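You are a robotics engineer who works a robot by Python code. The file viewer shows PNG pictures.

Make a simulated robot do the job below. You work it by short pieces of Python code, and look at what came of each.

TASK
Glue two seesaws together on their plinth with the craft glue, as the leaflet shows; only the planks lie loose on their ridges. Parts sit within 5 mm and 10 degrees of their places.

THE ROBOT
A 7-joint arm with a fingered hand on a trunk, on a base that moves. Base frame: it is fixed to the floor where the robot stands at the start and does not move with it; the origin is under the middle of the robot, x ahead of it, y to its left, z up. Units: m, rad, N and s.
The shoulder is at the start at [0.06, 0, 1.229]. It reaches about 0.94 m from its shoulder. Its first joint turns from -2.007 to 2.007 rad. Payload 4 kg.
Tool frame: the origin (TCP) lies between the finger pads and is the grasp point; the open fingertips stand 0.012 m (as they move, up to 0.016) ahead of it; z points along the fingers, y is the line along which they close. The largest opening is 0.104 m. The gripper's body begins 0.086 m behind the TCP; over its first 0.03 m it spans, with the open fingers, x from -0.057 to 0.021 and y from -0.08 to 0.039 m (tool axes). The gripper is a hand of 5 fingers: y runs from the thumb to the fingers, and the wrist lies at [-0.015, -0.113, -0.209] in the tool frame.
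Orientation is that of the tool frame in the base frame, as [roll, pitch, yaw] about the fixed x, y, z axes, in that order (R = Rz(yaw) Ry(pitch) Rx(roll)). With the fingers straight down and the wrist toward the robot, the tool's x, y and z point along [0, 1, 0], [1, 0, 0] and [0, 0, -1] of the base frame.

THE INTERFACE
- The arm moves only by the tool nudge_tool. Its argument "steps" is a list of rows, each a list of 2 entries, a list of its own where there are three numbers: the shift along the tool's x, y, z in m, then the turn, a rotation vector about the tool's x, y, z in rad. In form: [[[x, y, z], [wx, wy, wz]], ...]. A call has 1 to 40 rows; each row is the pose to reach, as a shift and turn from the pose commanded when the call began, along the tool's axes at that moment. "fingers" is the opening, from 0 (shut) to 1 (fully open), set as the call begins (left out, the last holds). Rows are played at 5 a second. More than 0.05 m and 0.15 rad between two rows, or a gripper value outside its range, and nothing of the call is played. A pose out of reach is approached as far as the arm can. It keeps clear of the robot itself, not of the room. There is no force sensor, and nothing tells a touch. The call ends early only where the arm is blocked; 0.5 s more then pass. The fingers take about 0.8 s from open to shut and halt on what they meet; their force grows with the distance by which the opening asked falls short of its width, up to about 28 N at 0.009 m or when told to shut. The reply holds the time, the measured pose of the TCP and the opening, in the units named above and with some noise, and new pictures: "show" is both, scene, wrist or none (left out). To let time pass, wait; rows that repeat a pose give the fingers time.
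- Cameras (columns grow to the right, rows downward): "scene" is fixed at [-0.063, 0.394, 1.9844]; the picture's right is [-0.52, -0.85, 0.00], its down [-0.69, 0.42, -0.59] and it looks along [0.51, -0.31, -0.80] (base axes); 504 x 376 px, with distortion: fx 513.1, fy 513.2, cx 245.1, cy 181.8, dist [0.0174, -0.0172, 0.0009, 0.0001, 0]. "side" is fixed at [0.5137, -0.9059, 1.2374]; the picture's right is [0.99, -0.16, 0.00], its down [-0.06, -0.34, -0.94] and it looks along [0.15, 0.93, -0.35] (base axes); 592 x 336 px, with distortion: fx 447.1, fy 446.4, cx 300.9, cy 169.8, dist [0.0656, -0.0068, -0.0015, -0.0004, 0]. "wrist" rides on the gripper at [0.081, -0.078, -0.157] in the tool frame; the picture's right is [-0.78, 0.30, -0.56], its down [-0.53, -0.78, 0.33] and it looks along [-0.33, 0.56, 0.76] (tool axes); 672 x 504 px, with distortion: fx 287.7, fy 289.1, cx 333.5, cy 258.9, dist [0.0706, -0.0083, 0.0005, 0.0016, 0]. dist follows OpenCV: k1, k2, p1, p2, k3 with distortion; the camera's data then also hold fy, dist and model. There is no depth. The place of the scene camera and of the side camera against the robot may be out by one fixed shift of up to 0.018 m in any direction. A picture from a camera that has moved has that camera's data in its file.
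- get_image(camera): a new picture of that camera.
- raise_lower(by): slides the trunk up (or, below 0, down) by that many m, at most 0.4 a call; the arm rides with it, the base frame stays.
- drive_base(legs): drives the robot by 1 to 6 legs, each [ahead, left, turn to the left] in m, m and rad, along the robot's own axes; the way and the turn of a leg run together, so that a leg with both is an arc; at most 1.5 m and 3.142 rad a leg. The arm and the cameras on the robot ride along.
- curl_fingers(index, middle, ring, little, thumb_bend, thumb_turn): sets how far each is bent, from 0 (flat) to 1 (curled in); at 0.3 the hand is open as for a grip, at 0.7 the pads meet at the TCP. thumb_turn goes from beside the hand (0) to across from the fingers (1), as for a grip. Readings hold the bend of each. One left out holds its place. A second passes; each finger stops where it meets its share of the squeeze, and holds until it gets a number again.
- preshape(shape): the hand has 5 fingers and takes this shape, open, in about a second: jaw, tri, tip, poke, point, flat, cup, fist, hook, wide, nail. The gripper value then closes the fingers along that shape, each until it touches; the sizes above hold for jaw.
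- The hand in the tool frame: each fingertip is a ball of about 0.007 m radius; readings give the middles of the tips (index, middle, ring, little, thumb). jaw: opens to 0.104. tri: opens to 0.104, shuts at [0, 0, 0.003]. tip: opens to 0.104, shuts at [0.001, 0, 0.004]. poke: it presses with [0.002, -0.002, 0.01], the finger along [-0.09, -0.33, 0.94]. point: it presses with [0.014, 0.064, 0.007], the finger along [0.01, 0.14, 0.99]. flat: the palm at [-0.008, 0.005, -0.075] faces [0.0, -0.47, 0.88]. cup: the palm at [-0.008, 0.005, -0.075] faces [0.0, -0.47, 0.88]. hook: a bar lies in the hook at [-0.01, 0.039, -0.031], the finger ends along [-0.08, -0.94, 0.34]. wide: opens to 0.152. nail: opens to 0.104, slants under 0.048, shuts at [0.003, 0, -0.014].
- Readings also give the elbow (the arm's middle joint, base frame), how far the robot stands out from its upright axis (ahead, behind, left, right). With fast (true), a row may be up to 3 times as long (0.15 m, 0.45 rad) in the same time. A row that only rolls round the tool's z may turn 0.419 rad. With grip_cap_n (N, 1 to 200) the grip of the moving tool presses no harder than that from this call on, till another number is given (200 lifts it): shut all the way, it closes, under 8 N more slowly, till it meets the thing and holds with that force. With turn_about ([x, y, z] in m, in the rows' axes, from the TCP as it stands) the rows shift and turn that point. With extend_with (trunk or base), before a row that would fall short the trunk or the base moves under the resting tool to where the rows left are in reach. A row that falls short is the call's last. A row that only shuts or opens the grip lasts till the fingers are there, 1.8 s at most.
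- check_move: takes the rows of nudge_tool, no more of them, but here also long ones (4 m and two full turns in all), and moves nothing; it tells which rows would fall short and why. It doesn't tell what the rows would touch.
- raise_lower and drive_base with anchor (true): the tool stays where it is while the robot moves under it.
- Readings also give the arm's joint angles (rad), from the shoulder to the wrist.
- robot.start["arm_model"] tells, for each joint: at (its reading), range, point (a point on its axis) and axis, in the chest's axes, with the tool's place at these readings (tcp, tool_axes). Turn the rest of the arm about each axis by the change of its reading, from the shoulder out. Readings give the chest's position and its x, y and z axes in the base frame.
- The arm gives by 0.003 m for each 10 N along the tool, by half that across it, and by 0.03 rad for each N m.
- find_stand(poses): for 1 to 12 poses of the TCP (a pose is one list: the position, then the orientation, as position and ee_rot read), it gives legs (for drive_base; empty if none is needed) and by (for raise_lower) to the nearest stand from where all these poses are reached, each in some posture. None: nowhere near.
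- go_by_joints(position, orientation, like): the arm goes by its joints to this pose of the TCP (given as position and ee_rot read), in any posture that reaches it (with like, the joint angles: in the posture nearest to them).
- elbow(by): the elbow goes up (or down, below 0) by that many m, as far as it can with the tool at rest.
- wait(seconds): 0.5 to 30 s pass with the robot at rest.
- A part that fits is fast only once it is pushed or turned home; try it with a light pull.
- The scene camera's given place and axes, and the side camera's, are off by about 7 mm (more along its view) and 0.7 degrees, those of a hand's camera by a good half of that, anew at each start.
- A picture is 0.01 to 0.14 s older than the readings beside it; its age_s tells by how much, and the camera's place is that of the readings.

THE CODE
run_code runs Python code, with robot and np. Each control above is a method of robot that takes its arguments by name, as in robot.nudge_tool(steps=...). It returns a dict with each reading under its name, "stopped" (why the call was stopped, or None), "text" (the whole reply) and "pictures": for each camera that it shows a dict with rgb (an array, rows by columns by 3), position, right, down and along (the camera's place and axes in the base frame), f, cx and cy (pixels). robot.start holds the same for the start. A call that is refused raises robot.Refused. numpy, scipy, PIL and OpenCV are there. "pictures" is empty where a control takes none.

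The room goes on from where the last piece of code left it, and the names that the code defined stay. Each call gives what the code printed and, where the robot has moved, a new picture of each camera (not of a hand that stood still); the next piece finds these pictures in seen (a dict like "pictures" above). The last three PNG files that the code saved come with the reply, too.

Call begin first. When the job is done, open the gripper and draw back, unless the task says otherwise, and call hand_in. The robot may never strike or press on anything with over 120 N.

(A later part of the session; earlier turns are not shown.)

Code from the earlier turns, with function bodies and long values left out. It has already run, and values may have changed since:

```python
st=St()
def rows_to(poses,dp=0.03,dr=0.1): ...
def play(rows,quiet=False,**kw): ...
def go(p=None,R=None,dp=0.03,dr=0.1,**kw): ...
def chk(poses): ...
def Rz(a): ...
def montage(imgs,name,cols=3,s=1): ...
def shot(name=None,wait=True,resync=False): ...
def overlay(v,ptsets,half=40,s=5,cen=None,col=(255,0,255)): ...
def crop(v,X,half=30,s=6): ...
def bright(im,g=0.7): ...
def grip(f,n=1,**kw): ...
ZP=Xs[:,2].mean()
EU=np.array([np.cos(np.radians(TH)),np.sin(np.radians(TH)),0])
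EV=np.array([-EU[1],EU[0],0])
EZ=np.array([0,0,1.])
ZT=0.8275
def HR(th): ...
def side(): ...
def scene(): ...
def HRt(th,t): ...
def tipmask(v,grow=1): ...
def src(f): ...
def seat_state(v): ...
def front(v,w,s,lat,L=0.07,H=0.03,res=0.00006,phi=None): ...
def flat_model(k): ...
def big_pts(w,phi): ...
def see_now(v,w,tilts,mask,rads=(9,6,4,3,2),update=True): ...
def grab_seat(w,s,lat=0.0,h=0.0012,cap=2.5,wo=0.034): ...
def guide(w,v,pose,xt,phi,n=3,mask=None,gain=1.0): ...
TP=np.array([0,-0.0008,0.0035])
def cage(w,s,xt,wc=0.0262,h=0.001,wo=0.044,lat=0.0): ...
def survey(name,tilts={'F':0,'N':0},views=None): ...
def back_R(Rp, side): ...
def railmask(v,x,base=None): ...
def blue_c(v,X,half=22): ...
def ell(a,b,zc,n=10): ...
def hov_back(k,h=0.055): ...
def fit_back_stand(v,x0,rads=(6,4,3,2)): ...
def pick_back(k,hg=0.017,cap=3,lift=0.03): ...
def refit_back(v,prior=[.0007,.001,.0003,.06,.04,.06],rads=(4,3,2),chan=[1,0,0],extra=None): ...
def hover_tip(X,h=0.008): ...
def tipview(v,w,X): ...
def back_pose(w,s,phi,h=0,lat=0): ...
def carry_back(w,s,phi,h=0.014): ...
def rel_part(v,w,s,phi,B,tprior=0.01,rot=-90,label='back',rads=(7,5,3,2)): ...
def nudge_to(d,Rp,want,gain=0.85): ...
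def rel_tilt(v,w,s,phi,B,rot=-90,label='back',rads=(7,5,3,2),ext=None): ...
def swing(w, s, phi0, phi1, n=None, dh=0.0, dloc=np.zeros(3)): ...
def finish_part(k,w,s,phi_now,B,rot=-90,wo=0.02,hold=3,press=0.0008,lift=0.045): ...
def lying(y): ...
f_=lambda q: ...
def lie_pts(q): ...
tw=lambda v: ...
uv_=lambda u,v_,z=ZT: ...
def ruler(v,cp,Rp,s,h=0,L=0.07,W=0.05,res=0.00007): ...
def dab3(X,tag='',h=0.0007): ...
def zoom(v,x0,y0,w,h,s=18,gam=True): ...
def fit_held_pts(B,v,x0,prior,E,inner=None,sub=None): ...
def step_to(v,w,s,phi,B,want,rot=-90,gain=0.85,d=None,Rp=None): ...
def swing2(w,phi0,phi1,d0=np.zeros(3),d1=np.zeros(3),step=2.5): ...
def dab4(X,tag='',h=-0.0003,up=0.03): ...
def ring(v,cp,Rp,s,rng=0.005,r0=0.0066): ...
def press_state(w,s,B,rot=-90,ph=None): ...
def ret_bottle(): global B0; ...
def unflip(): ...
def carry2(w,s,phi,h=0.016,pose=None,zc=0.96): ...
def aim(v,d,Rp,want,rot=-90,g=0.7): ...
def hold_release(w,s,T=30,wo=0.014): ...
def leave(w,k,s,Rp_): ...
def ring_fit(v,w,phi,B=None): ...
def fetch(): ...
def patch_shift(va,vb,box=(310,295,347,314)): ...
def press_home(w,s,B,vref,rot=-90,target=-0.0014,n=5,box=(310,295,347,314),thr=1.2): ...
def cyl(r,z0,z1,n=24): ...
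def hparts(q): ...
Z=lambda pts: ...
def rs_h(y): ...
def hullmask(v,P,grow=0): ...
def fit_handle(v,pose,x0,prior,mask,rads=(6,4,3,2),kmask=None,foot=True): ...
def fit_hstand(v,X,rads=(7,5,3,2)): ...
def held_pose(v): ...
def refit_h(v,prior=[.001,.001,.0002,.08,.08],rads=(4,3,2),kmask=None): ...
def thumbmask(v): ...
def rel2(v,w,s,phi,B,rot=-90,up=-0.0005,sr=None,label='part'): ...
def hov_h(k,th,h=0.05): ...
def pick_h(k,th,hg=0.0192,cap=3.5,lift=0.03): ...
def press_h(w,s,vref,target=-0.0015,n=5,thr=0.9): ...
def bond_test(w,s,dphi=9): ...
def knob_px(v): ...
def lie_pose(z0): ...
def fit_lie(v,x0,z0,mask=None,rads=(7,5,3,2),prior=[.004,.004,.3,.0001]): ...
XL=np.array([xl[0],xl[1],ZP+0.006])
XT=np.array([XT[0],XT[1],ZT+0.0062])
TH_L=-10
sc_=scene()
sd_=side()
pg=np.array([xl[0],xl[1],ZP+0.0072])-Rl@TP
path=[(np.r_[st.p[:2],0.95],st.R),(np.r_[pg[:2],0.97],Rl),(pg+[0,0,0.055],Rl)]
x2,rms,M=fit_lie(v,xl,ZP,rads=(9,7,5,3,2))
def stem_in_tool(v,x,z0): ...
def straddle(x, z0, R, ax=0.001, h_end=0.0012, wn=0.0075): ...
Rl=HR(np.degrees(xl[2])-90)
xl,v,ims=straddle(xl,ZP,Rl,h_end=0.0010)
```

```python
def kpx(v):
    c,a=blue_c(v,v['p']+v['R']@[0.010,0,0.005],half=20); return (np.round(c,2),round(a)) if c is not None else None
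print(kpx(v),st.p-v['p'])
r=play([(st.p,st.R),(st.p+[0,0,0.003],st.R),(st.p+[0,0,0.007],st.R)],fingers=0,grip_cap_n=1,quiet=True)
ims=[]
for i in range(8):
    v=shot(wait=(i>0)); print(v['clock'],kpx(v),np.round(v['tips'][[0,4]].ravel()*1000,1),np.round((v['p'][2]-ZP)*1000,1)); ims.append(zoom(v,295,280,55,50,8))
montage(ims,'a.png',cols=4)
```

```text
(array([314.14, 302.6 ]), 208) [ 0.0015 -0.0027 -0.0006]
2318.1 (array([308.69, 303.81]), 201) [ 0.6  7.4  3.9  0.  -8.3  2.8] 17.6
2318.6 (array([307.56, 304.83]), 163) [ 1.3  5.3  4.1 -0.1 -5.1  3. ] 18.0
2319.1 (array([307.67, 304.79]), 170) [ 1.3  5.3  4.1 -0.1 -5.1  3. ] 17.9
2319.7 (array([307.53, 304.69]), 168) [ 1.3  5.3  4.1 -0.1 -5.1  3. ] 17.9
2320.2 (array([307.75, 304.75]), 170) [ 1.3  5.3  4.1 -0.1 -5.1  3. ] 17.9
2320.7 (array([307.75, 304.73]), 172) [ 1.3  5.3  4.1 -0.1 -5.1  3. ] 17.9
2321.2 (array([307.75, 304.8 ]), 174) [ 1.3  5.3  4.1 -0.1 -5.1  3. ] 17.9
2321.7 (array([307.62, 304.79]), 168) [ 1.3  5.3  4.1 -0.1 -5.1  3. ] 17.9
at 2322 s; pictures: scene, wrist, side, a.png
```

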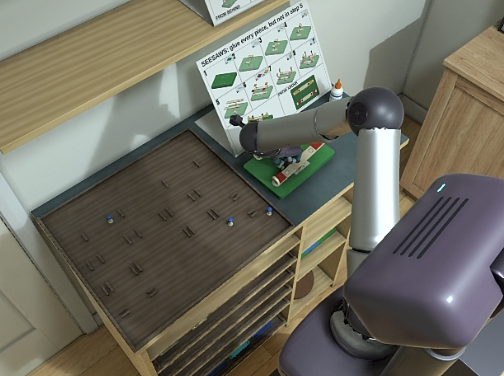

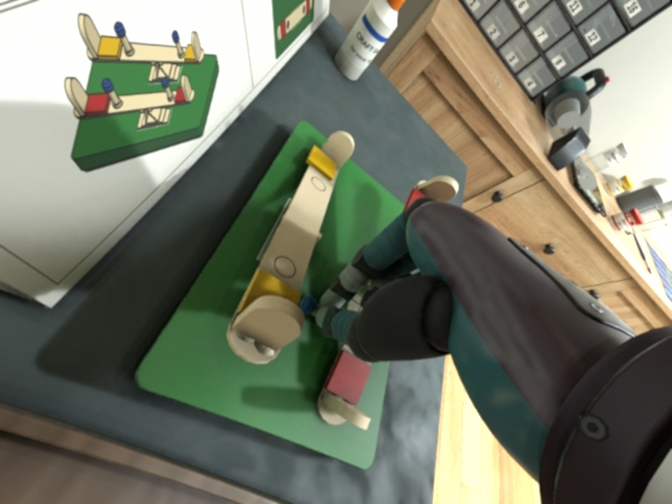

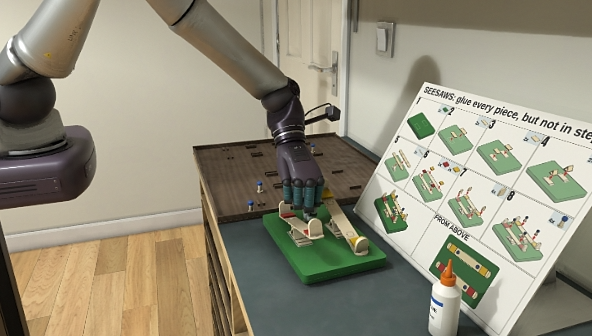

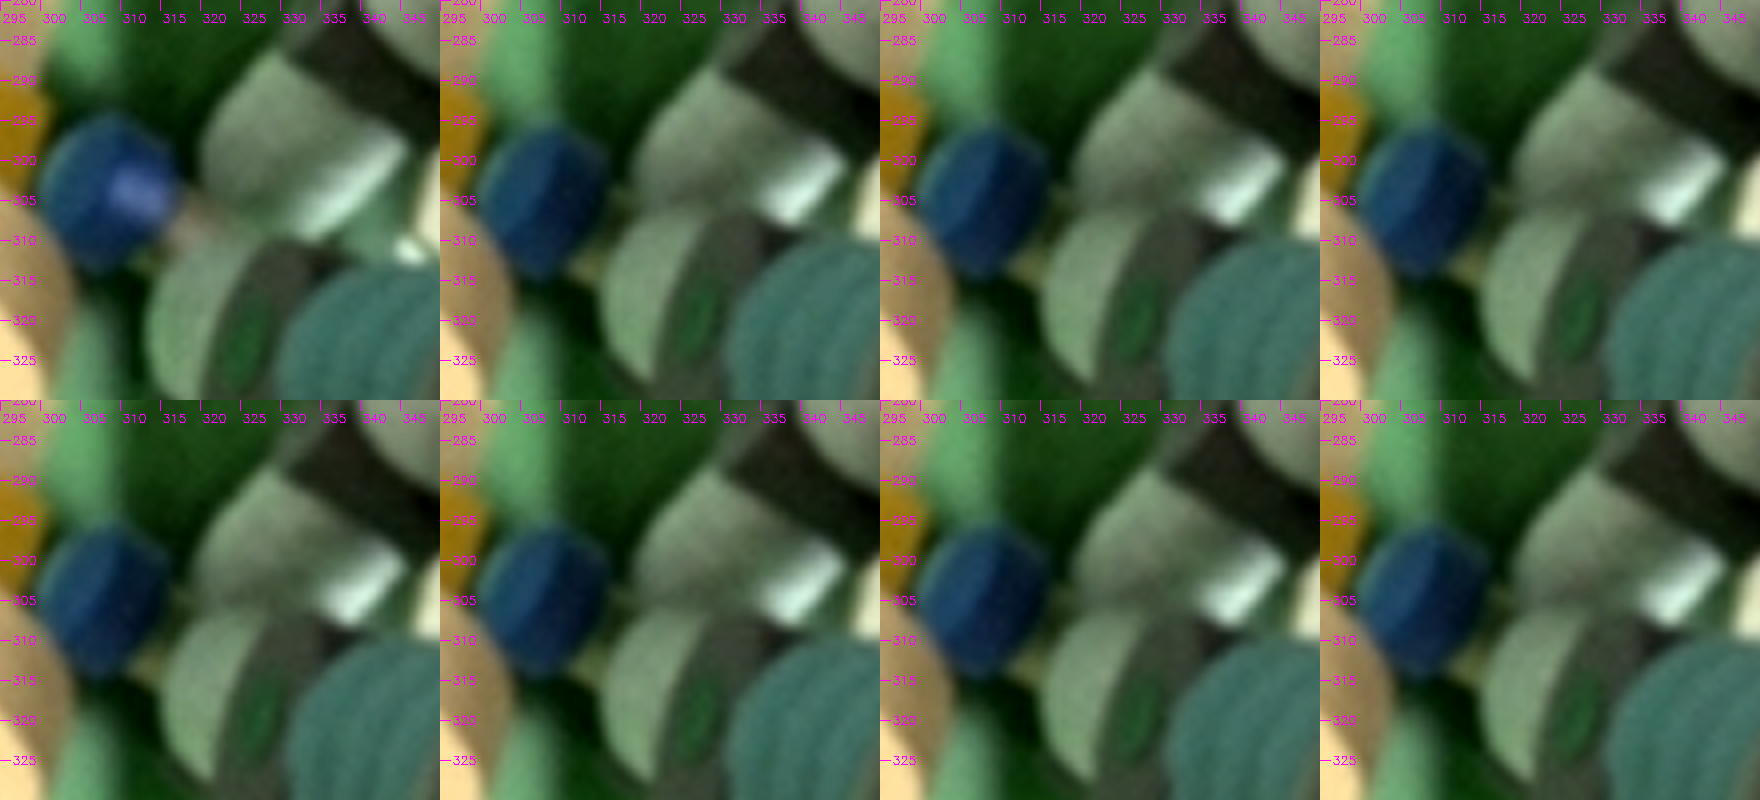

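```python
grip(0.018/0.104,grip_cap_n=3); v=shot(); xl,rms,M=fit_lie(v,xl,ZP,rads=(6,4,3,2)); print(np.degrees(xl[2]),rms,np.round(stem_in_tool(v,xl,ZP)*1000,1),np.round(v['tips'][[0,4]].ravel()*1000,1))
e=stem_in_tool(v,xl,ZP)-[0.0,-0.0004,0.0095]; go(st.p+v['R']@e,dp=0.003,quiet=True)
ims=[]
for i in range(7):
    v=shot(); x2,rms,M=fit_lie(v,xl,ZP,rads=(4,3,2)); print('cmd',round((st.p[2]-ZP)*1000,1),'meas',round((v['p'][2]-ZP)*1000,1),'stem',np.round(stem_in_tool(v,x2,ZP)*1000,1),kpx(v),np.round(v['tips'][[0,4]].ravel()*1000,1)); ims.append(zoom(v,295,275,60,60,8))
    if (v['p'][2]-st.p[2])>0.002 or st.p[2]-ZP<0.0085: break
    go(st.p-[0,0,0.0012],quiet=True)
go(st.p+[0,0,0.006],dp=0.003,quiet=True)
montage(ims,'a.png',cols=4)
```

```text
12.184027753381562 [(30, -0.0, 0.23), (10, 0.18, 0.18)] [-0.3 -6.3 11.7] [  0.3  14.9   4.    0.1 -16.4   2.6]
cmd 17.1 meas 16.4 stem [-0.3 -0.7 10.4] (array([312.57, 305.06]), 111) [  0.3  14.9   4.    0.1 -16.4   2.6]
cmd 15.9 meas 16.0 stem [-0.4 -0.1 10. ] (array([313.57, 304.  ]), 104) [  0.3  14.9   4.    0.1 -16.4   2.6]
cmd 14.7 meas 14.0 stem [ 0.8 -1.1  8. ] (array([313.29, 303.77]), 108) [  0.3  14.9   4.    0.1 -16.4   2.6]
cmd 13.5 meas 12.5 stem [ 0.7 -0.5  6.5] (array([315.76, 302.32]), 91) [  0.3  14.9   4.    0.1 -16.4   2.6]
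cmd 12.3 meas 12.0 stem [ 0.3 -1.4  6. ] (array([316.3 , 303.31]), 85) [  0.3  14.9   4.    0.1 -16.4   2.6]
cmd 11.1 meas 11.7 stem [ 0.  -0.8  5.7] (array([317.41, 302.68]), 74) [  1.2  15.4   3.9   0.1 -16.4   2.6]
cmd 9.9 meas 10.4 stem [ 0.6 -0.7  4.4] (array([317.89, 301.99]), 74) [  1.1  13.    2.9  -0.3 -14.1   1.4]
at 2332 s; pictures: scene, wrist, side, a.png
```

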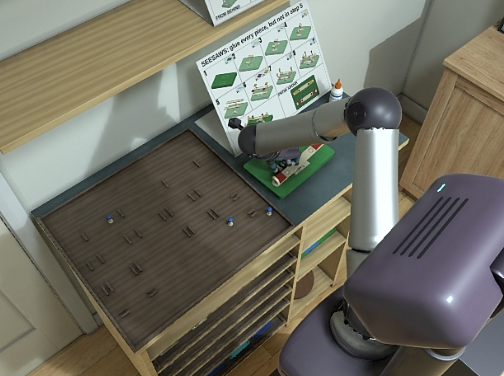

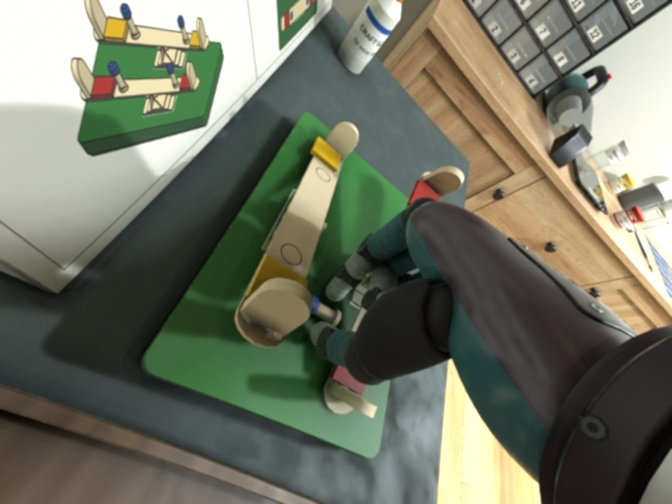

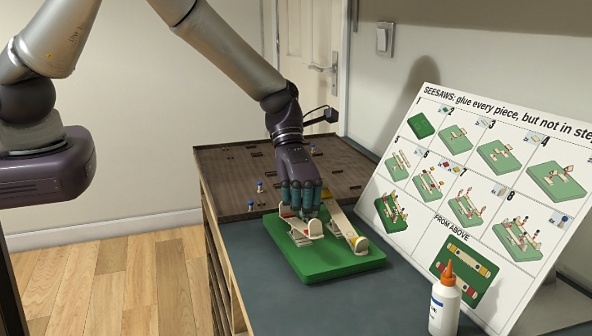

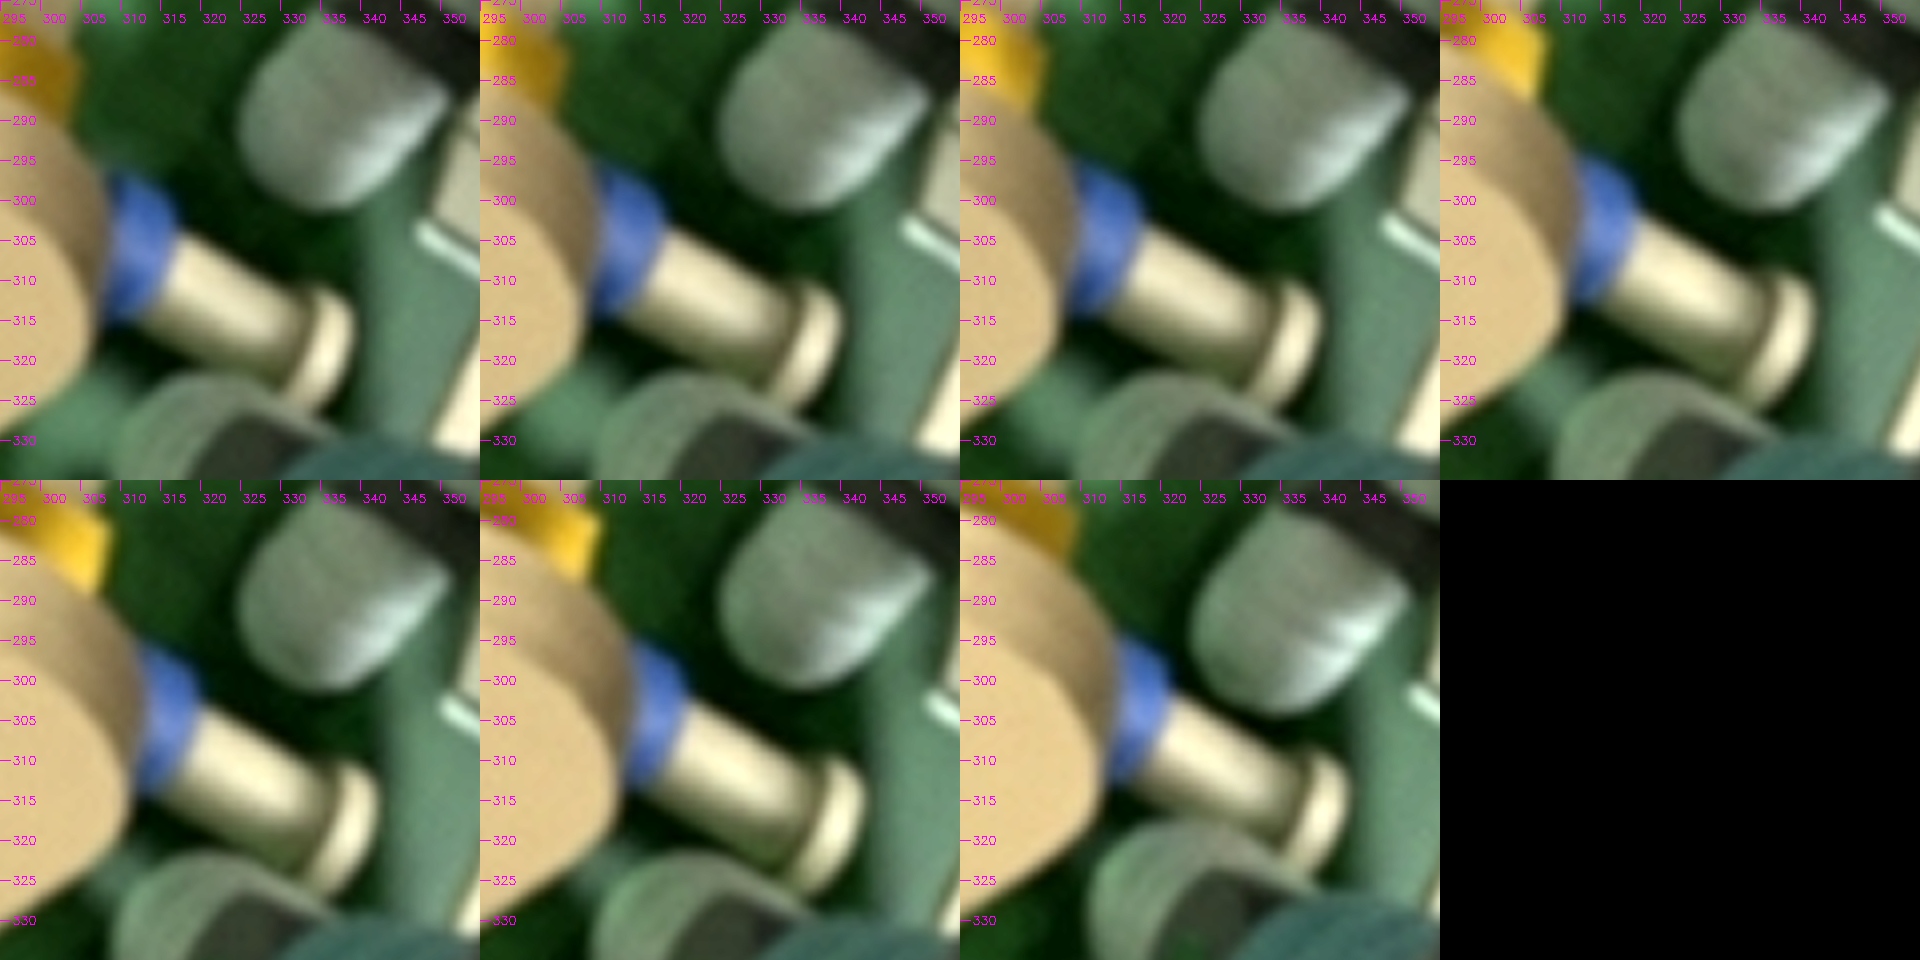

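```python
def straddle2(x,z0,zt=0.0057,wo=0.0105,ax=0.0):
    v=shot(); x,rms,M=fit_lie(v,x,z0,rads=(4,3,2)); tg=np.array([0.0004-ax,-0.0005,0.009])
    go(st.p+v['R']@(stem_in_tool(v,x,z0)-tg),dp=0.003,quiet=True); grip(wo/0.104,grip_cap_n=1)
    for i in range(4):
        v=shot(); x,rms,M=fit_lie(v,x,z0,rads=(3,2),prior=[.001,.001,.05,.0001]); c=stem_in_tool(v,x,z0); t=v['tips'][[0,4]]
        print('stem',np.round(c*1000,1),'tips',np.round(t.ravel()*1000,1),'cmd-meas',round((st.p[2]-v['p'][2])*1000,1))
        if c[2]<zt+0.0004: break
        e=c-[0.0004-ax,t[:,1].mean(),zt]; e[:2]*=0.7; go(st.p+v['R']@e,dp=0.003,quiet=True)
    return x,v,M
xl,v,M=straddle2(xl,ZP); ims=[zoom(v,295,280,55,50,8)]
r=grip(0,grip_cap_n=1); print(r['clock'],np.round(np.array(r['fingertips'])[[0,4]].ravel()*1000,1))
r=play([(st.p+[0,0,0.003],st.R),(st.p+[0,0,0.006],st.R)],quiet=True)
for i in range(11):
    v=shot(wait=(i>0)); print(v['clock'],kpx(v),np.round(v['tips'][[0,4]].ravel()*1000,1),np.round((v['p'][2]-ZP)*1000,1)); ims.append(zoom(v,295,280,55,50,8))
montage(ims,'a.png',cols=4)
```

```text
stem [-0.   0.6 10.3] tips [  0.6  12.3   4.2  -0.6 -13.2   3.5] cmd-meas 0.6
stem [ 0.5 -0.2  4.5] tips [  0.6  12.3   4.2  -0.6 -13.2   3.5] cmd-meas 1.9
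2338.1 [  0.6  12.3   4.2  -0.6 -13.2   3.5]
2339.2 (array([313.92, 302.12]), 88) [ 1.3  7.8  4.   0.4 -8.7  3.1] 16.8
2339.7 (array([312.55, 303.1 ]), 75) [ 1.   8.1  3.3 -0.8 -7.6  2.8] 17.3
2340.2 (array([311.56, 303.79]), 57) [ 1.7  6.2  3.5  0.2 -6.6  3.7] 17.6
2340.7 (array([311.5 , 303.72]), 56) [ 1.7  6.2  3.5  0.2 -6.6  3.7] 17.6
2341.2 (array([311.66, 303.71]), 57) [ 1.7  6.2  3.5  0.2 -6.6  3.7] 17.6
2341.7 (array([311.62, 303.78]), 56) [ 1.7  6.2  3.5  0.2 -6.6  3.7] 17.6
2342.2 (array([311.46, 303.5 ]), 57) [ 1.7  6.2  3.5  0.7 -6.9  2.9] 17.6
2342.7 (array([311.39, 303.61]), 57) [ 1.7  6.2  3.5  0.7 -6.9  2.9] 17.8
2343.2 (array([311.45, 303.85]), 57) [ 1.7  6.2  3.5  0.7 -6.9  2.9] 17.8
2343.8 (array([311.42, 303.77]), 55) [ 1.7  6.2  3.5  0.7 -6.9  2.9] 17.8
2344.3 (array([311.45, 303.6 ]), 56) [ 1.7  6.2  3.5  0.7 -6.9  2.9] 17.8
at 2344 s; pictures: scene, wrist, side, a.png
```

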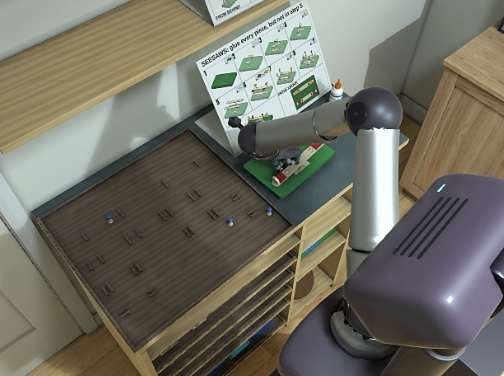

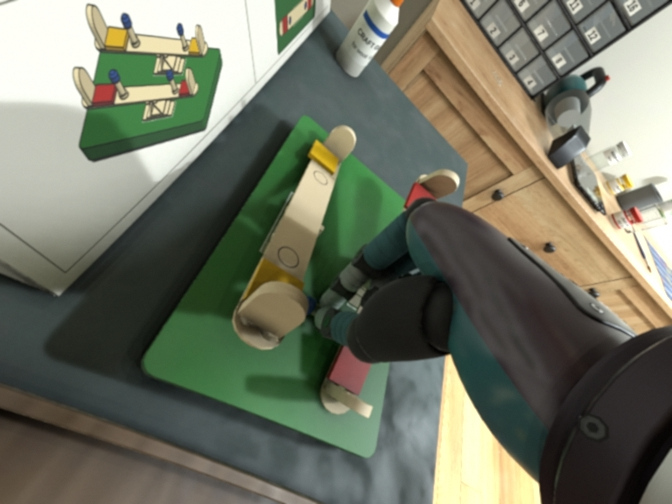

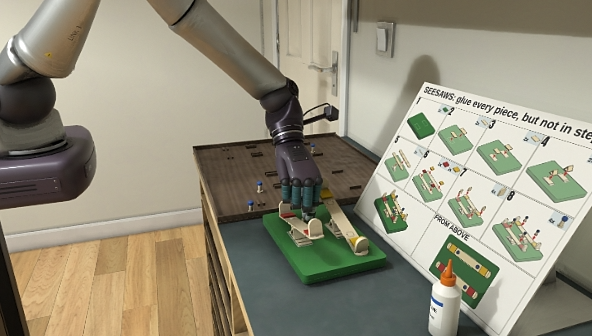

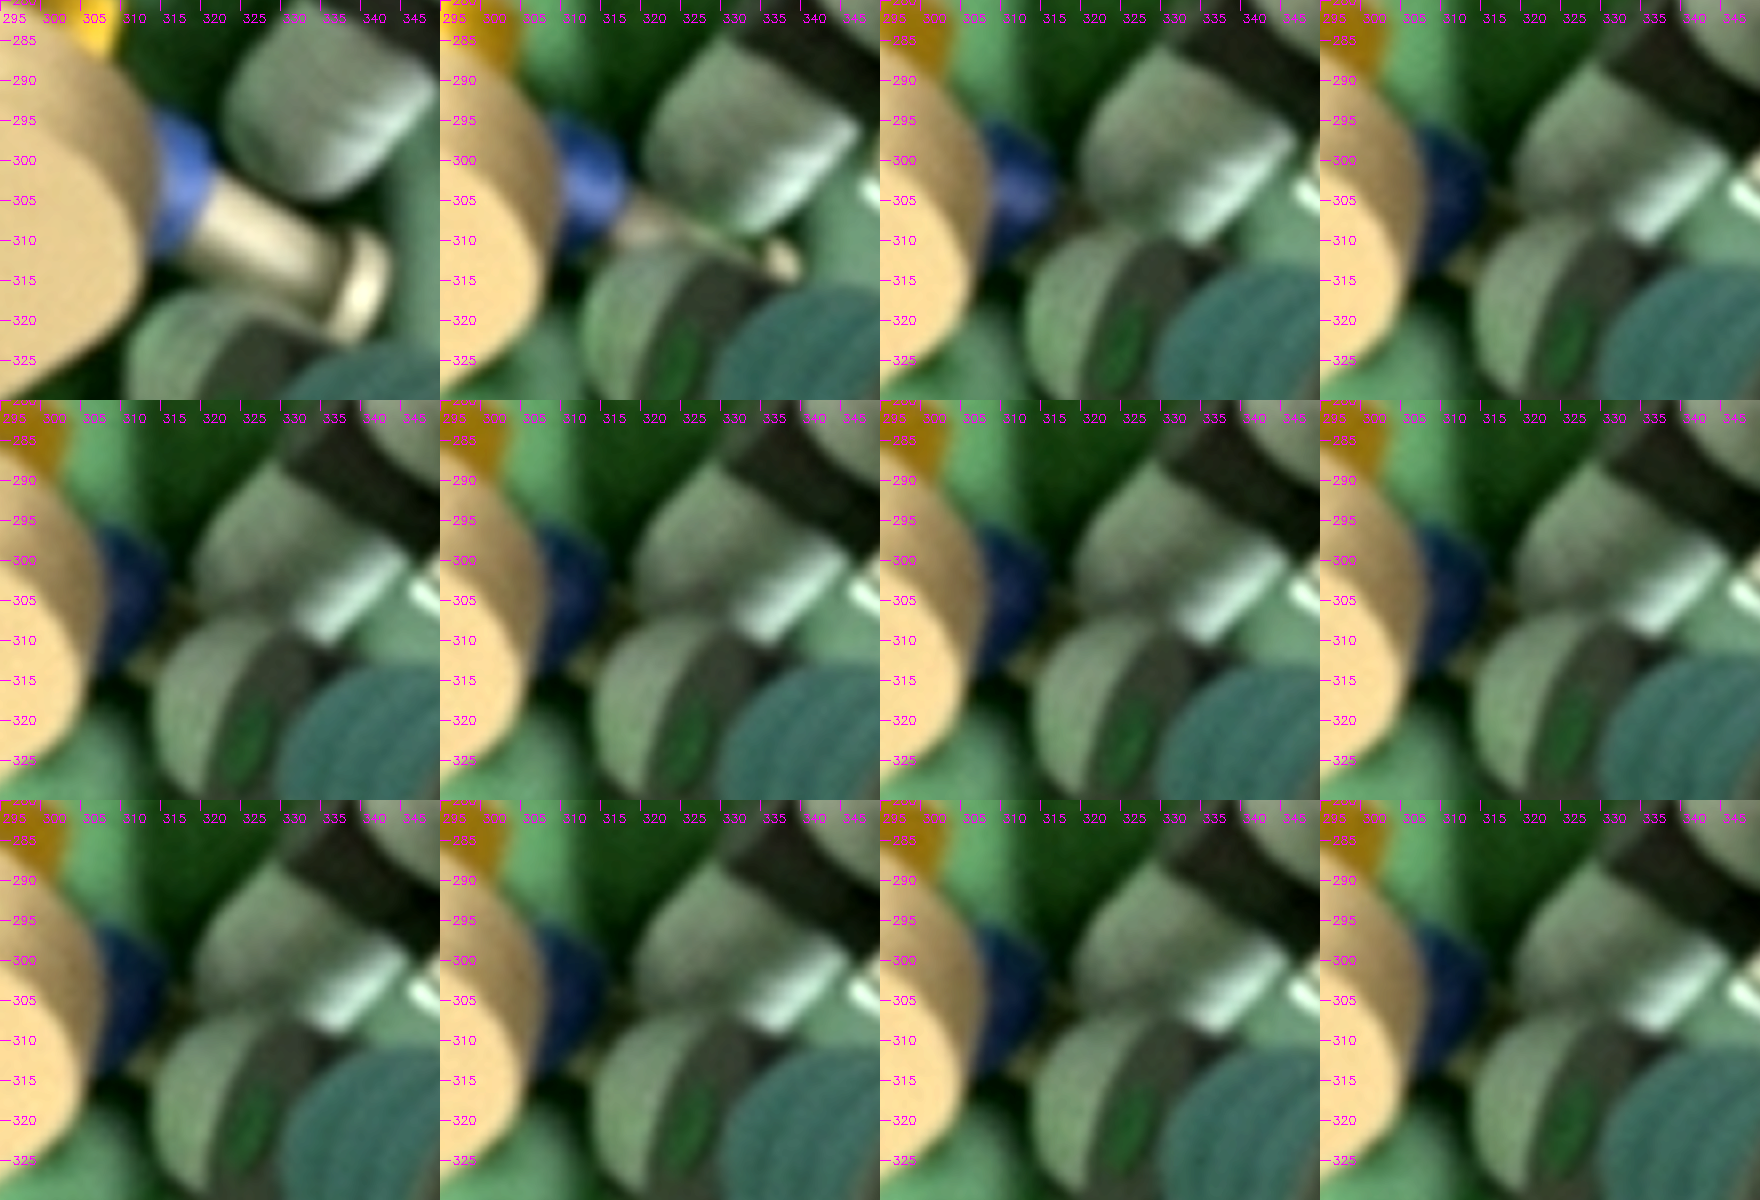

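```python
def tdist(r): t=np.array(r['fingertips']); return (t[0,1]-t[4,1])*1000
def pinch_low(cap=2.0,n=6):
    for i in range(n):
        r=play([(st.p+[0,0,0.0004*(i>0)],st.R)],fingers=0,grip_cap_n=cap,quiet=True) if i>0 else play([(st.p+[0,0,0.0001],st.R),(st.p+[0,0,0.0002],st.R)],fingers=0,grip_cap_n=cap,quiet=True)
        t=np.array(r['fingertips'])[[0,4]]; print('  ',r['clock'],round(tdist(r),1),np.round(t.ravel()*1000,1),round((r['position'][2]-ZP)*1000,1))
        if tdist(r)<21.3: return r
    return r
grip(0.017/0.104,grip_cap_n=3); v=shot(); xl,rms,M=fit_lie(v,xl,ZP,rads=(6,4,3,2)); print(np.degrees(xl[2]),rms,np.round(stem_in_tool(v,xl,ZP)*1000,1))
xl,v,M=straddle2(xl,ZP,zt=0.0052,wo=0.0085); ims=[zoom(v,295,280,55,50,8)]
r=pinch_low()
r=play([(st.p+[0,0,0.003],st.R),(st.p+[0,0,0.006],st.R)],quiet=True,grip_cap_n=1)
for i in range(11):
    v=shot(wait=(i>0)); print(v['clock'],kpx(v),np.round(v['tips'][[0,4]].ravel()*1000,1),np.round((v['p'][2]-ZP)*1000,1)); ims.append(zoom(v,295,280,55,50,8))
montage(ims,'a.png',cols=4)
```

```text
10.473872952783449 [(34, -0.54, 0.54), (16, -0.01, 0.12)] [-0.2  0.5 11.3]
stem [ 0.4 -0.9  9.8] tips [  1.6  10.9   4.   -0.2 -12.1   3.2] cmd-meas 0.2
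stem [0.3 0.1 5.9] tips [  1.6  10.9   4.   -0.2 -12.1   3.2] cmd-meas -0.5
stem [ 0.1 -0.   5.9] tips [  1.6  10.9   4.   -0.2 -12.1   3.2] cmd-meas -1.2
stem [ 0.6 -0.4  5.1] tips [  1.1  10.1   4.6  -0.2 -12.1   3.2] cmd-meas -1.2
   2352.8 19.0 [  0.8   8.9   3.9   0.2 -10.1   2.9] 11.3
2353.9 (array([312.13, 303.69]), 225) [  0.8   8.9   3.9   0.3 -11.3   2.8] 16.0
2354.4 (array([312.5 , 303.24]), 237) [  0.8   8.9   3.9   0.3 -11.3   2.8] 16.2
2354.9 (array([312.48, 303.19]), 237) [  0.8   8.9   3.9   0.3 -11.3   2.8] 16.2
2355.4 (array([312.5 , 303.17]), 236) [  0.8   8.9   3.9   0.3 -11.3   2.8] 16.2
2355.9 (array([312.39, 302.11]), 236) [  0.8   8.9   3.9   1.1 -11.2   2.5] 16.2
2356.4 (array([312.42, 301.88]), 236) [  0.8   8.9   3.9   1.1 -11.2   2.5] 16.1
2356.9 (array([312.45, 301.92]), 234) [  0.8   8.9   3.9   1.1 -11.2   2.5] 16.1
2357.4 (array([312.44, 301.85]), 235) [  0.8   8.9   3.9   1.1 -11.2   2.5] 16.1
2357.9 (array([312.44, 301.87]), 234) [  0.8   8.9   3.9   1.1 -11.2   2.5] 16.1
2358.4 (array([312.42, 301.88]), 235) [  0.8   8.9   3.9   1.1 -11.2   2.5] 16.1
2359.0 (array([312.44, 301.9 ]), 232) [  0.8   8.9   3.9   1.1 -11.2   2.5] 16.1
at 2359 s; pictures: scene, wrist, side, a.png
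```

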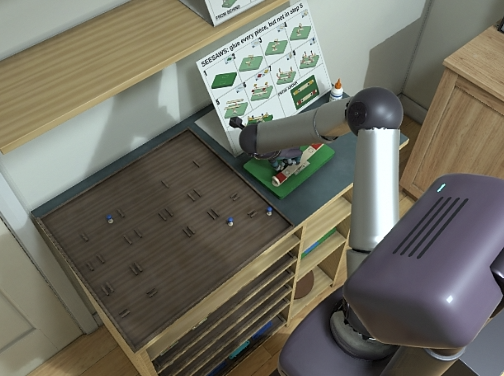

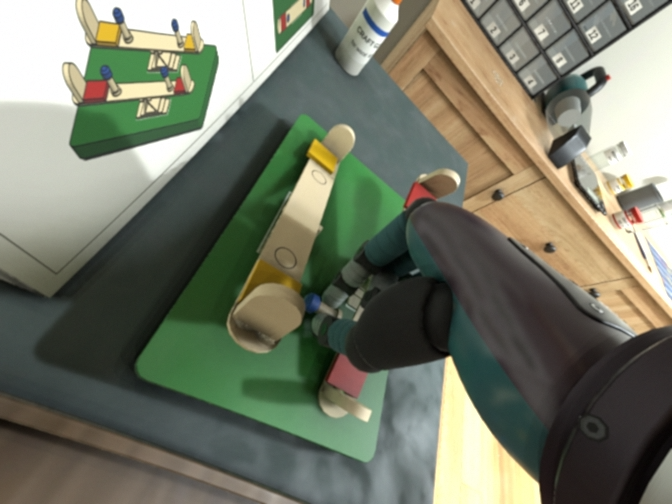

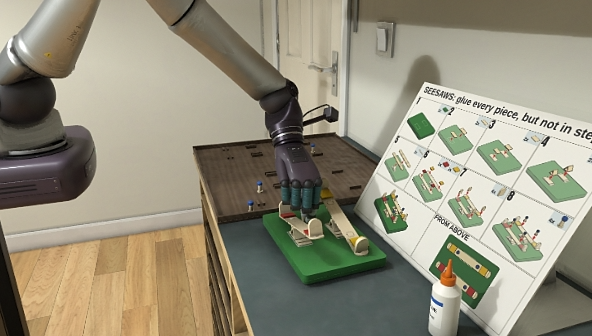

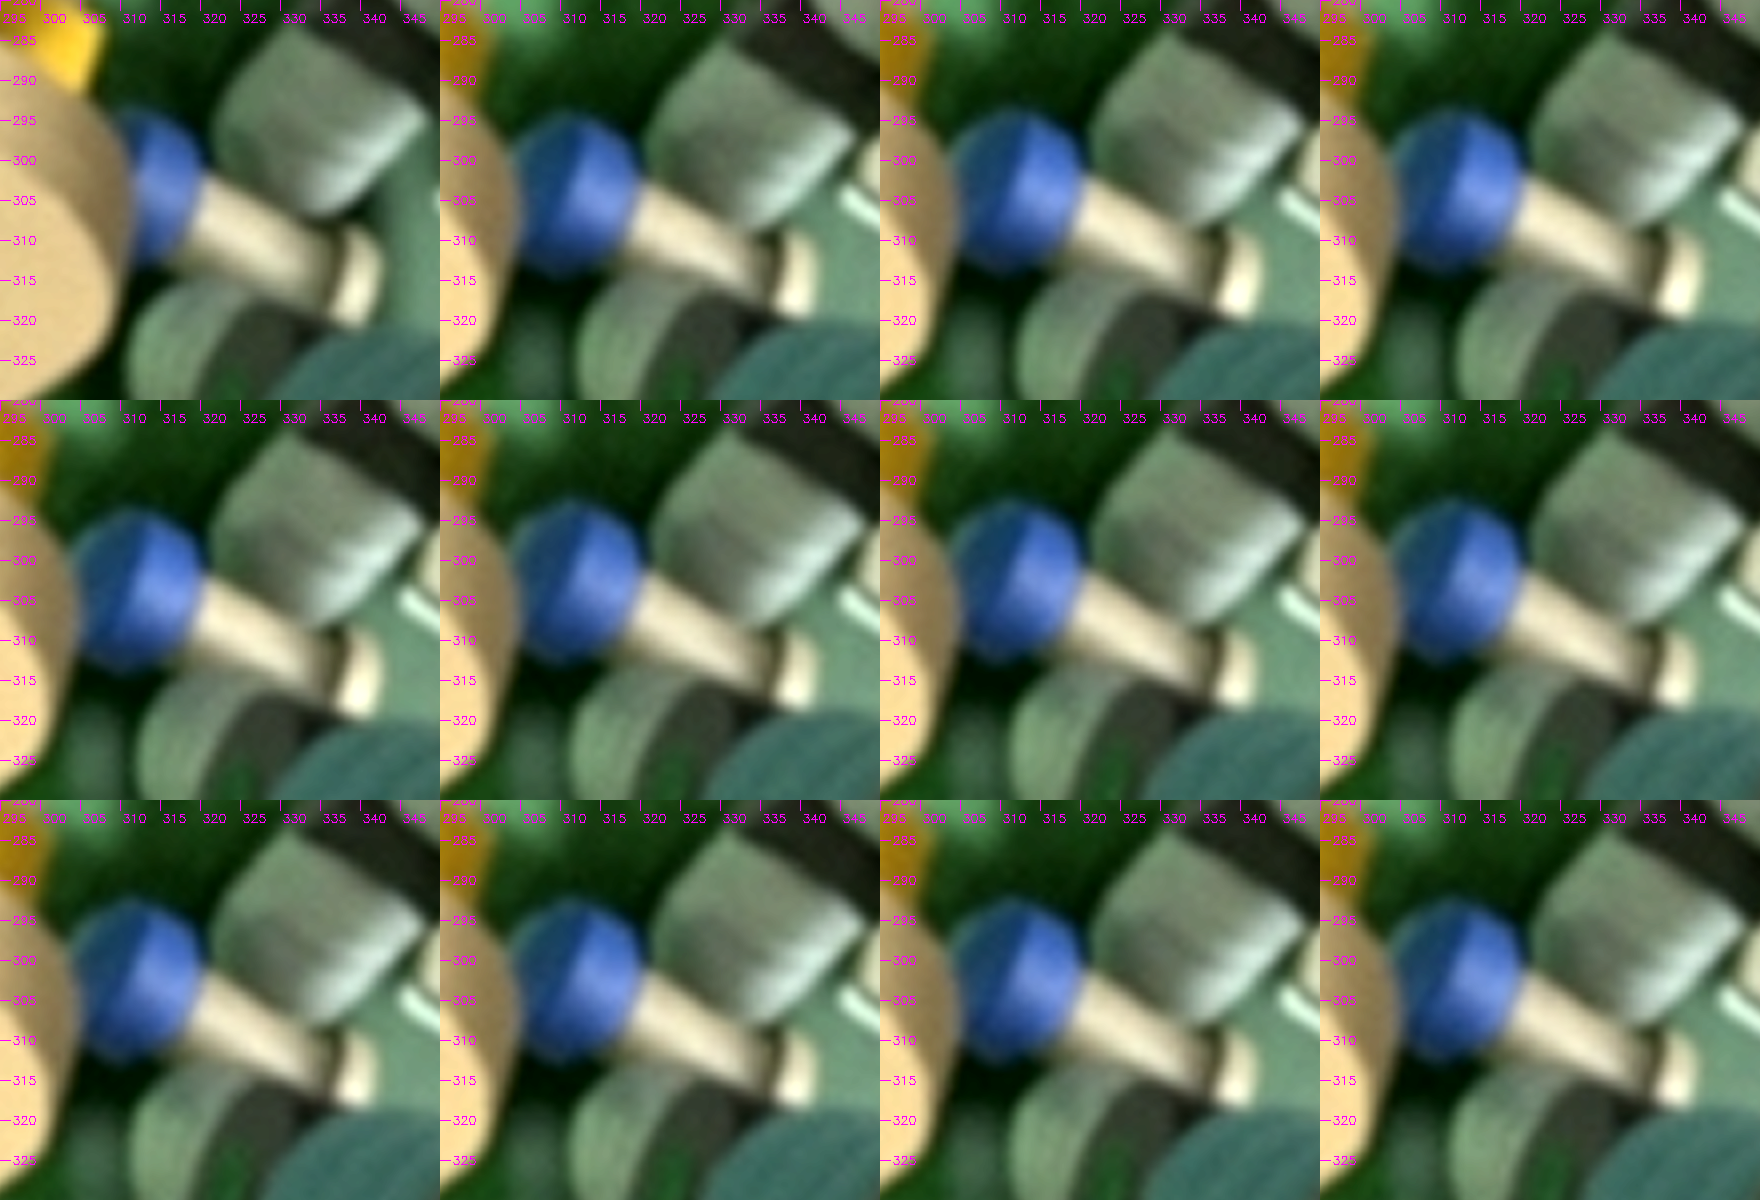

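```python
p1=np.r_[st.p[:2],ZP+0.038]-0.002*EU
r=go(p1,dp=0.008,quiet=True); print(r['clock'],tdist(r),r['gripper_width'])
if tdist(r)>19:
    n=8; f=(1-np.cos(np.linspace(0,np.pi,n+1)[1:]))/2
    r=play([(p1+a*0.16*EV,st.R) for a in f],quiet=True); print(r['clock'],tdist(r))
v=shot(wait=False); print(kpx(v),np.round(v['tips'][[0,4]].ravel()*1000,1))
montage([zoom(v,295,280,55,50,8)],'a.png',cols=1)
```

```text
2360.1 20.2 0.006
2362.4 20.2
(array([311.28, 303.64]), 222) [  0.8   8.9   3.9   0.  -11.3   3.4]
at 2362 s; pictures: scene, wrist, side, a.png
```

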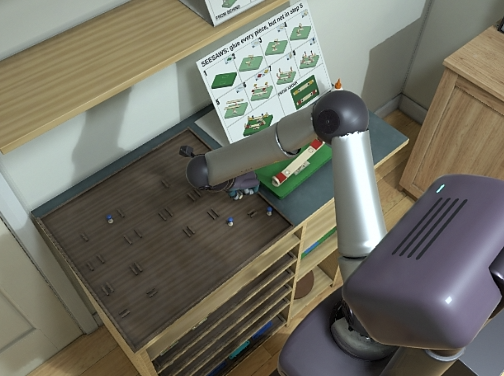

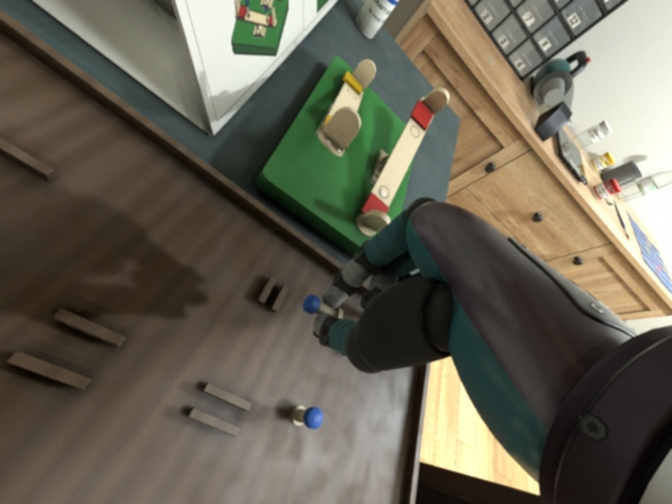

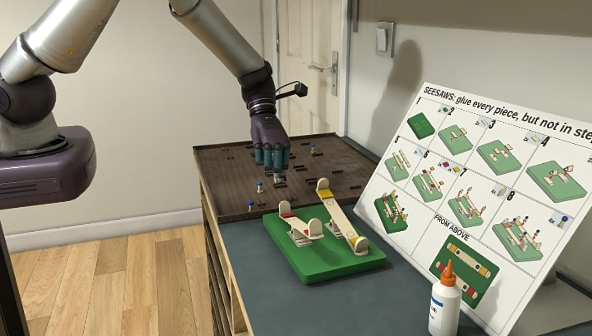

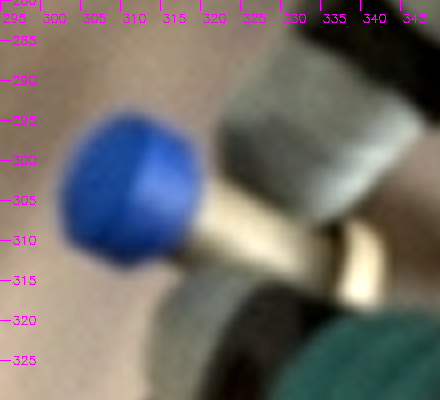

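```python
R_=HR(TH_L); pd=XT-R_@np.array([0.0003,-0.001,0.0058])
path=[(np.array([0.615,0.10,0.88]),HR(-45)),(np.r_[pd[:2],0.875],R_),(pd+[0,0,0.012],R_)]
assert chk(path).startswith('every')
rows=rows_to(path[:2],0.022,0.1); sp,sR=st.p,st.R; st.p,st.R=path[1]; rows+=rows_to(path[2:],0.008); st.p,st.R=sp,sR
r=play(rows); print(tdist(r)); v=shot(); err=v['p']-st.p; print(kpx(v))
go(pd+[0,0,0.001]-0.7*err,dp=0.004); v=shot(); print(np.round((v['p']-pd)*1000,1),np.round(v['tips'][[0,4]].ravel()*1000,1)); ims=[zoom(v,295,280,55,50,8)]
montage(ims,'a.png',cols=1)
```

```text
t 2366.7 pos [0.5379 0.141  0.8488] err mm [-1.8  0.8 -2.7] rot 0.0097 w 0.006
20.2
(array([310.42, 303.65]), 215)
t 2368.3 pos [0.5388 0.1403 0.842 ] err mm [-1.8  0.7 -0.1] rot 0.0097 w 0.006
[-1.4 -0.1  2.1] [  0.8   8.9   3.9   0.  -11.3   3.4]
at 2369 s; pictures: scene, wrist, side, a.png
```

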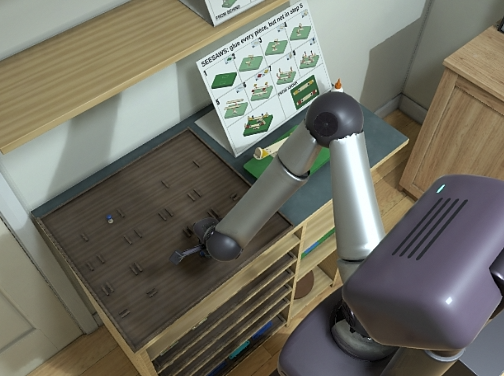

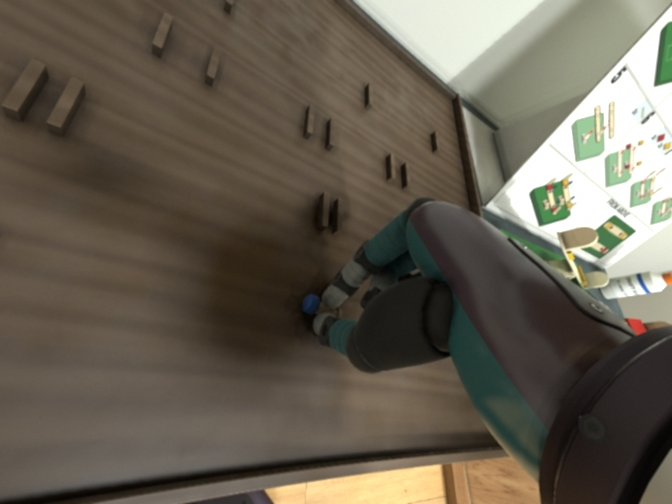

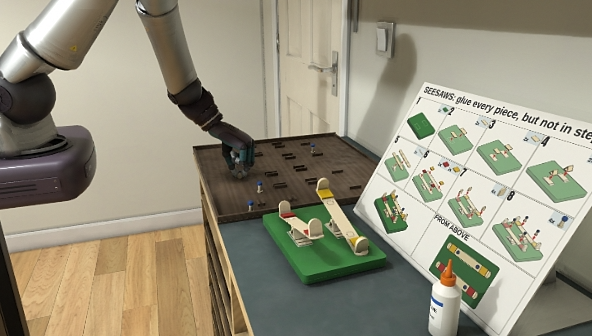

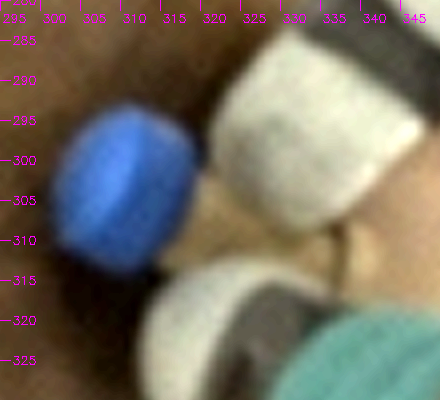

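```python
go(st.p-[0,0,0.0018],quiet=True); grip(0.02/0.104,grip_cap_n=3); go(st.p+[0,0,0.02],dp=0.005,quiet=True); v=shot(resync=True)
xl,rms,M=fit_lie(v,[XT[0],XT[1],np.radians(TH_L+90),0],ZT,rads=(7,5,3,2)); print(xl,np.degrees(xl[2]),rms); ims=[bright(overlay(v,M,35,7))]
TH_L=np.degrees(xl[2])-90; TM=np.array([0.0005,-0.0005,0.0037]); C=np.r_[xl[:2],ZT+0.006]; Rq=HRt(TH_L,-52)
path=[(C+[0,0,0.05]-Rq@TM,Rq),(C+[0,0,0.022]-Rq@TM,Rq)]; print(chk(path+[(C+[0,0,0.001]-Rq@TM,Rq)]).split('\n')[0])
r=play(rows_to(path[:1],0.02,0.12),quiet=True); r=go(*path[1],dp=0.01); v=shot(resync=True); print(r['joint angles'],v['position'][2]-ZT)
x2,rms,M=fit_lie(v,xl,ZT,rads=(5,3,2),prior=[.002,.002,.03,.002]); print(np.round((x2-xl)*1000,1),rms); ims.append(bright(overlay(v,M,35,7)))
ims.append(bright(crop(side(),C+[0,0.05,0.04],60,4)))
montage(ims,'a.png',cols=3)
```

```text
[0.5369 0.1415 1.4871 0.    ] 85.20456359081068 [(34, 0.37, 0.37), (9, 0.44, 0.66)]
every row is in reach
t 2375.6 pos [0.5389 0.1435 0.8571] err mm [ 1.3 -0.6 -1.1] rot 0.0084 w 0.0193
[-0.168, 1.011, 0.654, 1.785, 1.592, -1.614, -1.557] 0.061046800007565793
[ -0.5   2.4 -11.5  -0.6] [(41, -0.11, 0.25), (17, 0.53, 0.84)]
at 2376 s; pictures: scene, wrist, side, a.png
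```

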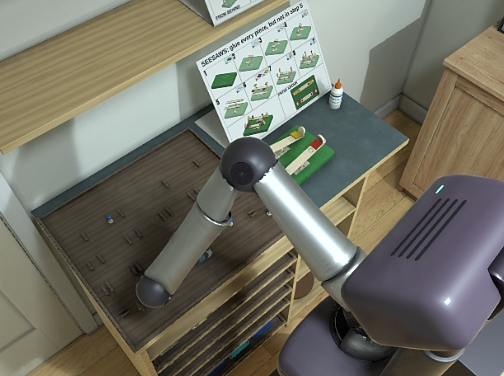

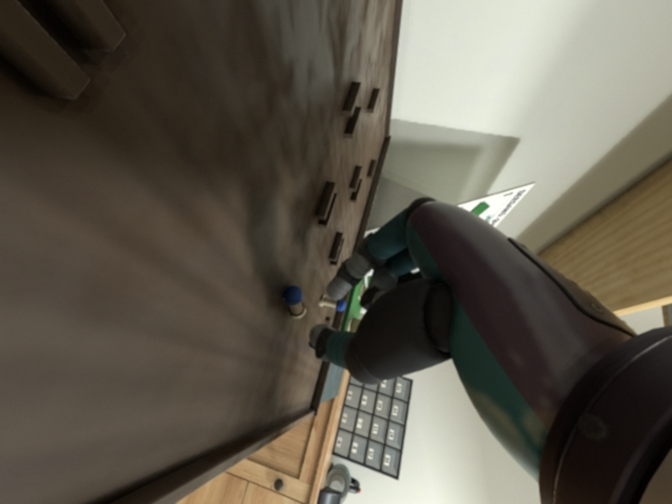

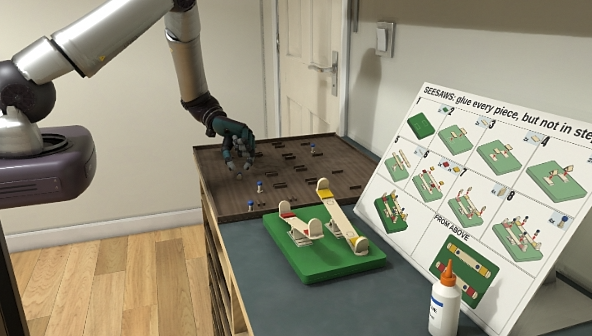

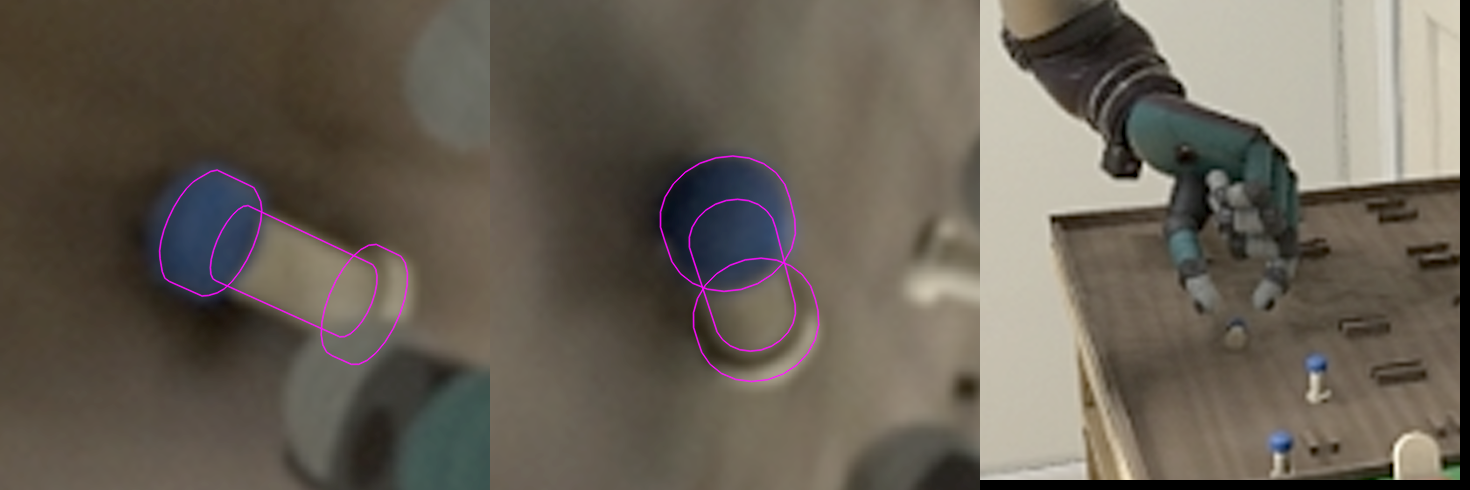

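```python
av=np.array([np.cos(xl[2]),np.sin(xl[2]),0.]); lv=np.cross(EZ,av); C0=np.r_[xl[:2],ZT+0.006]+0.001*av
def fit_end(v,y0=(0,0,0),rads=(4,3,2)):
    def pose(y):
        a=Rz(np.degrees(y[2]))@av; R=np.c_[EZ,np.cross(a,EZ),a]; return C0+y[0]*lv+y[1]*EZ-a*0.010,R
    m=tipmask(v,0); y,rms,M=fit_handle(v,pose,y0,[.003,.003,.03],m,rads,kmask=m); return y,C0+y[0]*lv+y[1]*EZ,rms,M
def offs(v,Cc):
    t=v['p']+v['R']@v['tips'][[0,4]].mean(0); d=t-Cc; return np.array([d@av,d@lv,d[2]])
def corr(o,want,g=0.8):
    e=o-np.array(want); e[:2]*=g; go(st.p-e[0]*av-e[1]*lv-e[2]*EZ,Rq,dp=0.004,quiet=True)
y,Cc,rms,M=fit_end(v); corr(offs(v,Cc),[0.001,0,0.009]); v=shot(); y,Cc,rms,M=fit_end(v,y); print(np.round(y*1000,1),rms,np.round(offs(v,Cc)*1000,1)); ims=[bright(overlay(v,M,35,7))]
corr(offs(v,Cc),[0.001,0,0.0055]); grip(0.0085/0.104,grip_cap_n=1)
for i in range(4):
    v=shot(); y,Cc,rms,M=fit_end(v,y,(3,2)); o=offs(v,Cc); print(np.round(y*1000,1),rms,'off',np.round(o*1000,1),np.round(v['tips'][[0,4]].ravel()*1000,1),round((st.p[2]-v['p'][2])*1000,1))
    if o[2]<0.0017: break
    corr(o,[0.001,0,0.0012],0.6)
ims.append(bright(overlay(v,M,35,7))); ims.append(bright(crop(side(),C+[0,0,0.01],20,12)))
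montage(ims,'a.png',cols=3)
```

```text
[ -0.7  -1.2 -66.1] [(40, 0.03, 0.15), (7, 0.86, 0.96)] [ 0.9 -1.5 10.2]
[  0.8  -0.2 -71.2] [(28, 0.02, 0.16), (1, -2.01, 2.01)] off [ 0.9 -0.8  5.1] [  0.8  11.6   3.9   0.2 -11.5   2.6] -1.8
[ -0.6   0.1 -72.3] [(22, 0.02, 0.24), (0, 0, 0)] off [ 1.5 -0.2  1.4] [  0.8  11.6   3.9   0.2 -11.5   2.6] -2.2
at 2381 s; pictures: scene, wrist, side, a.png
```

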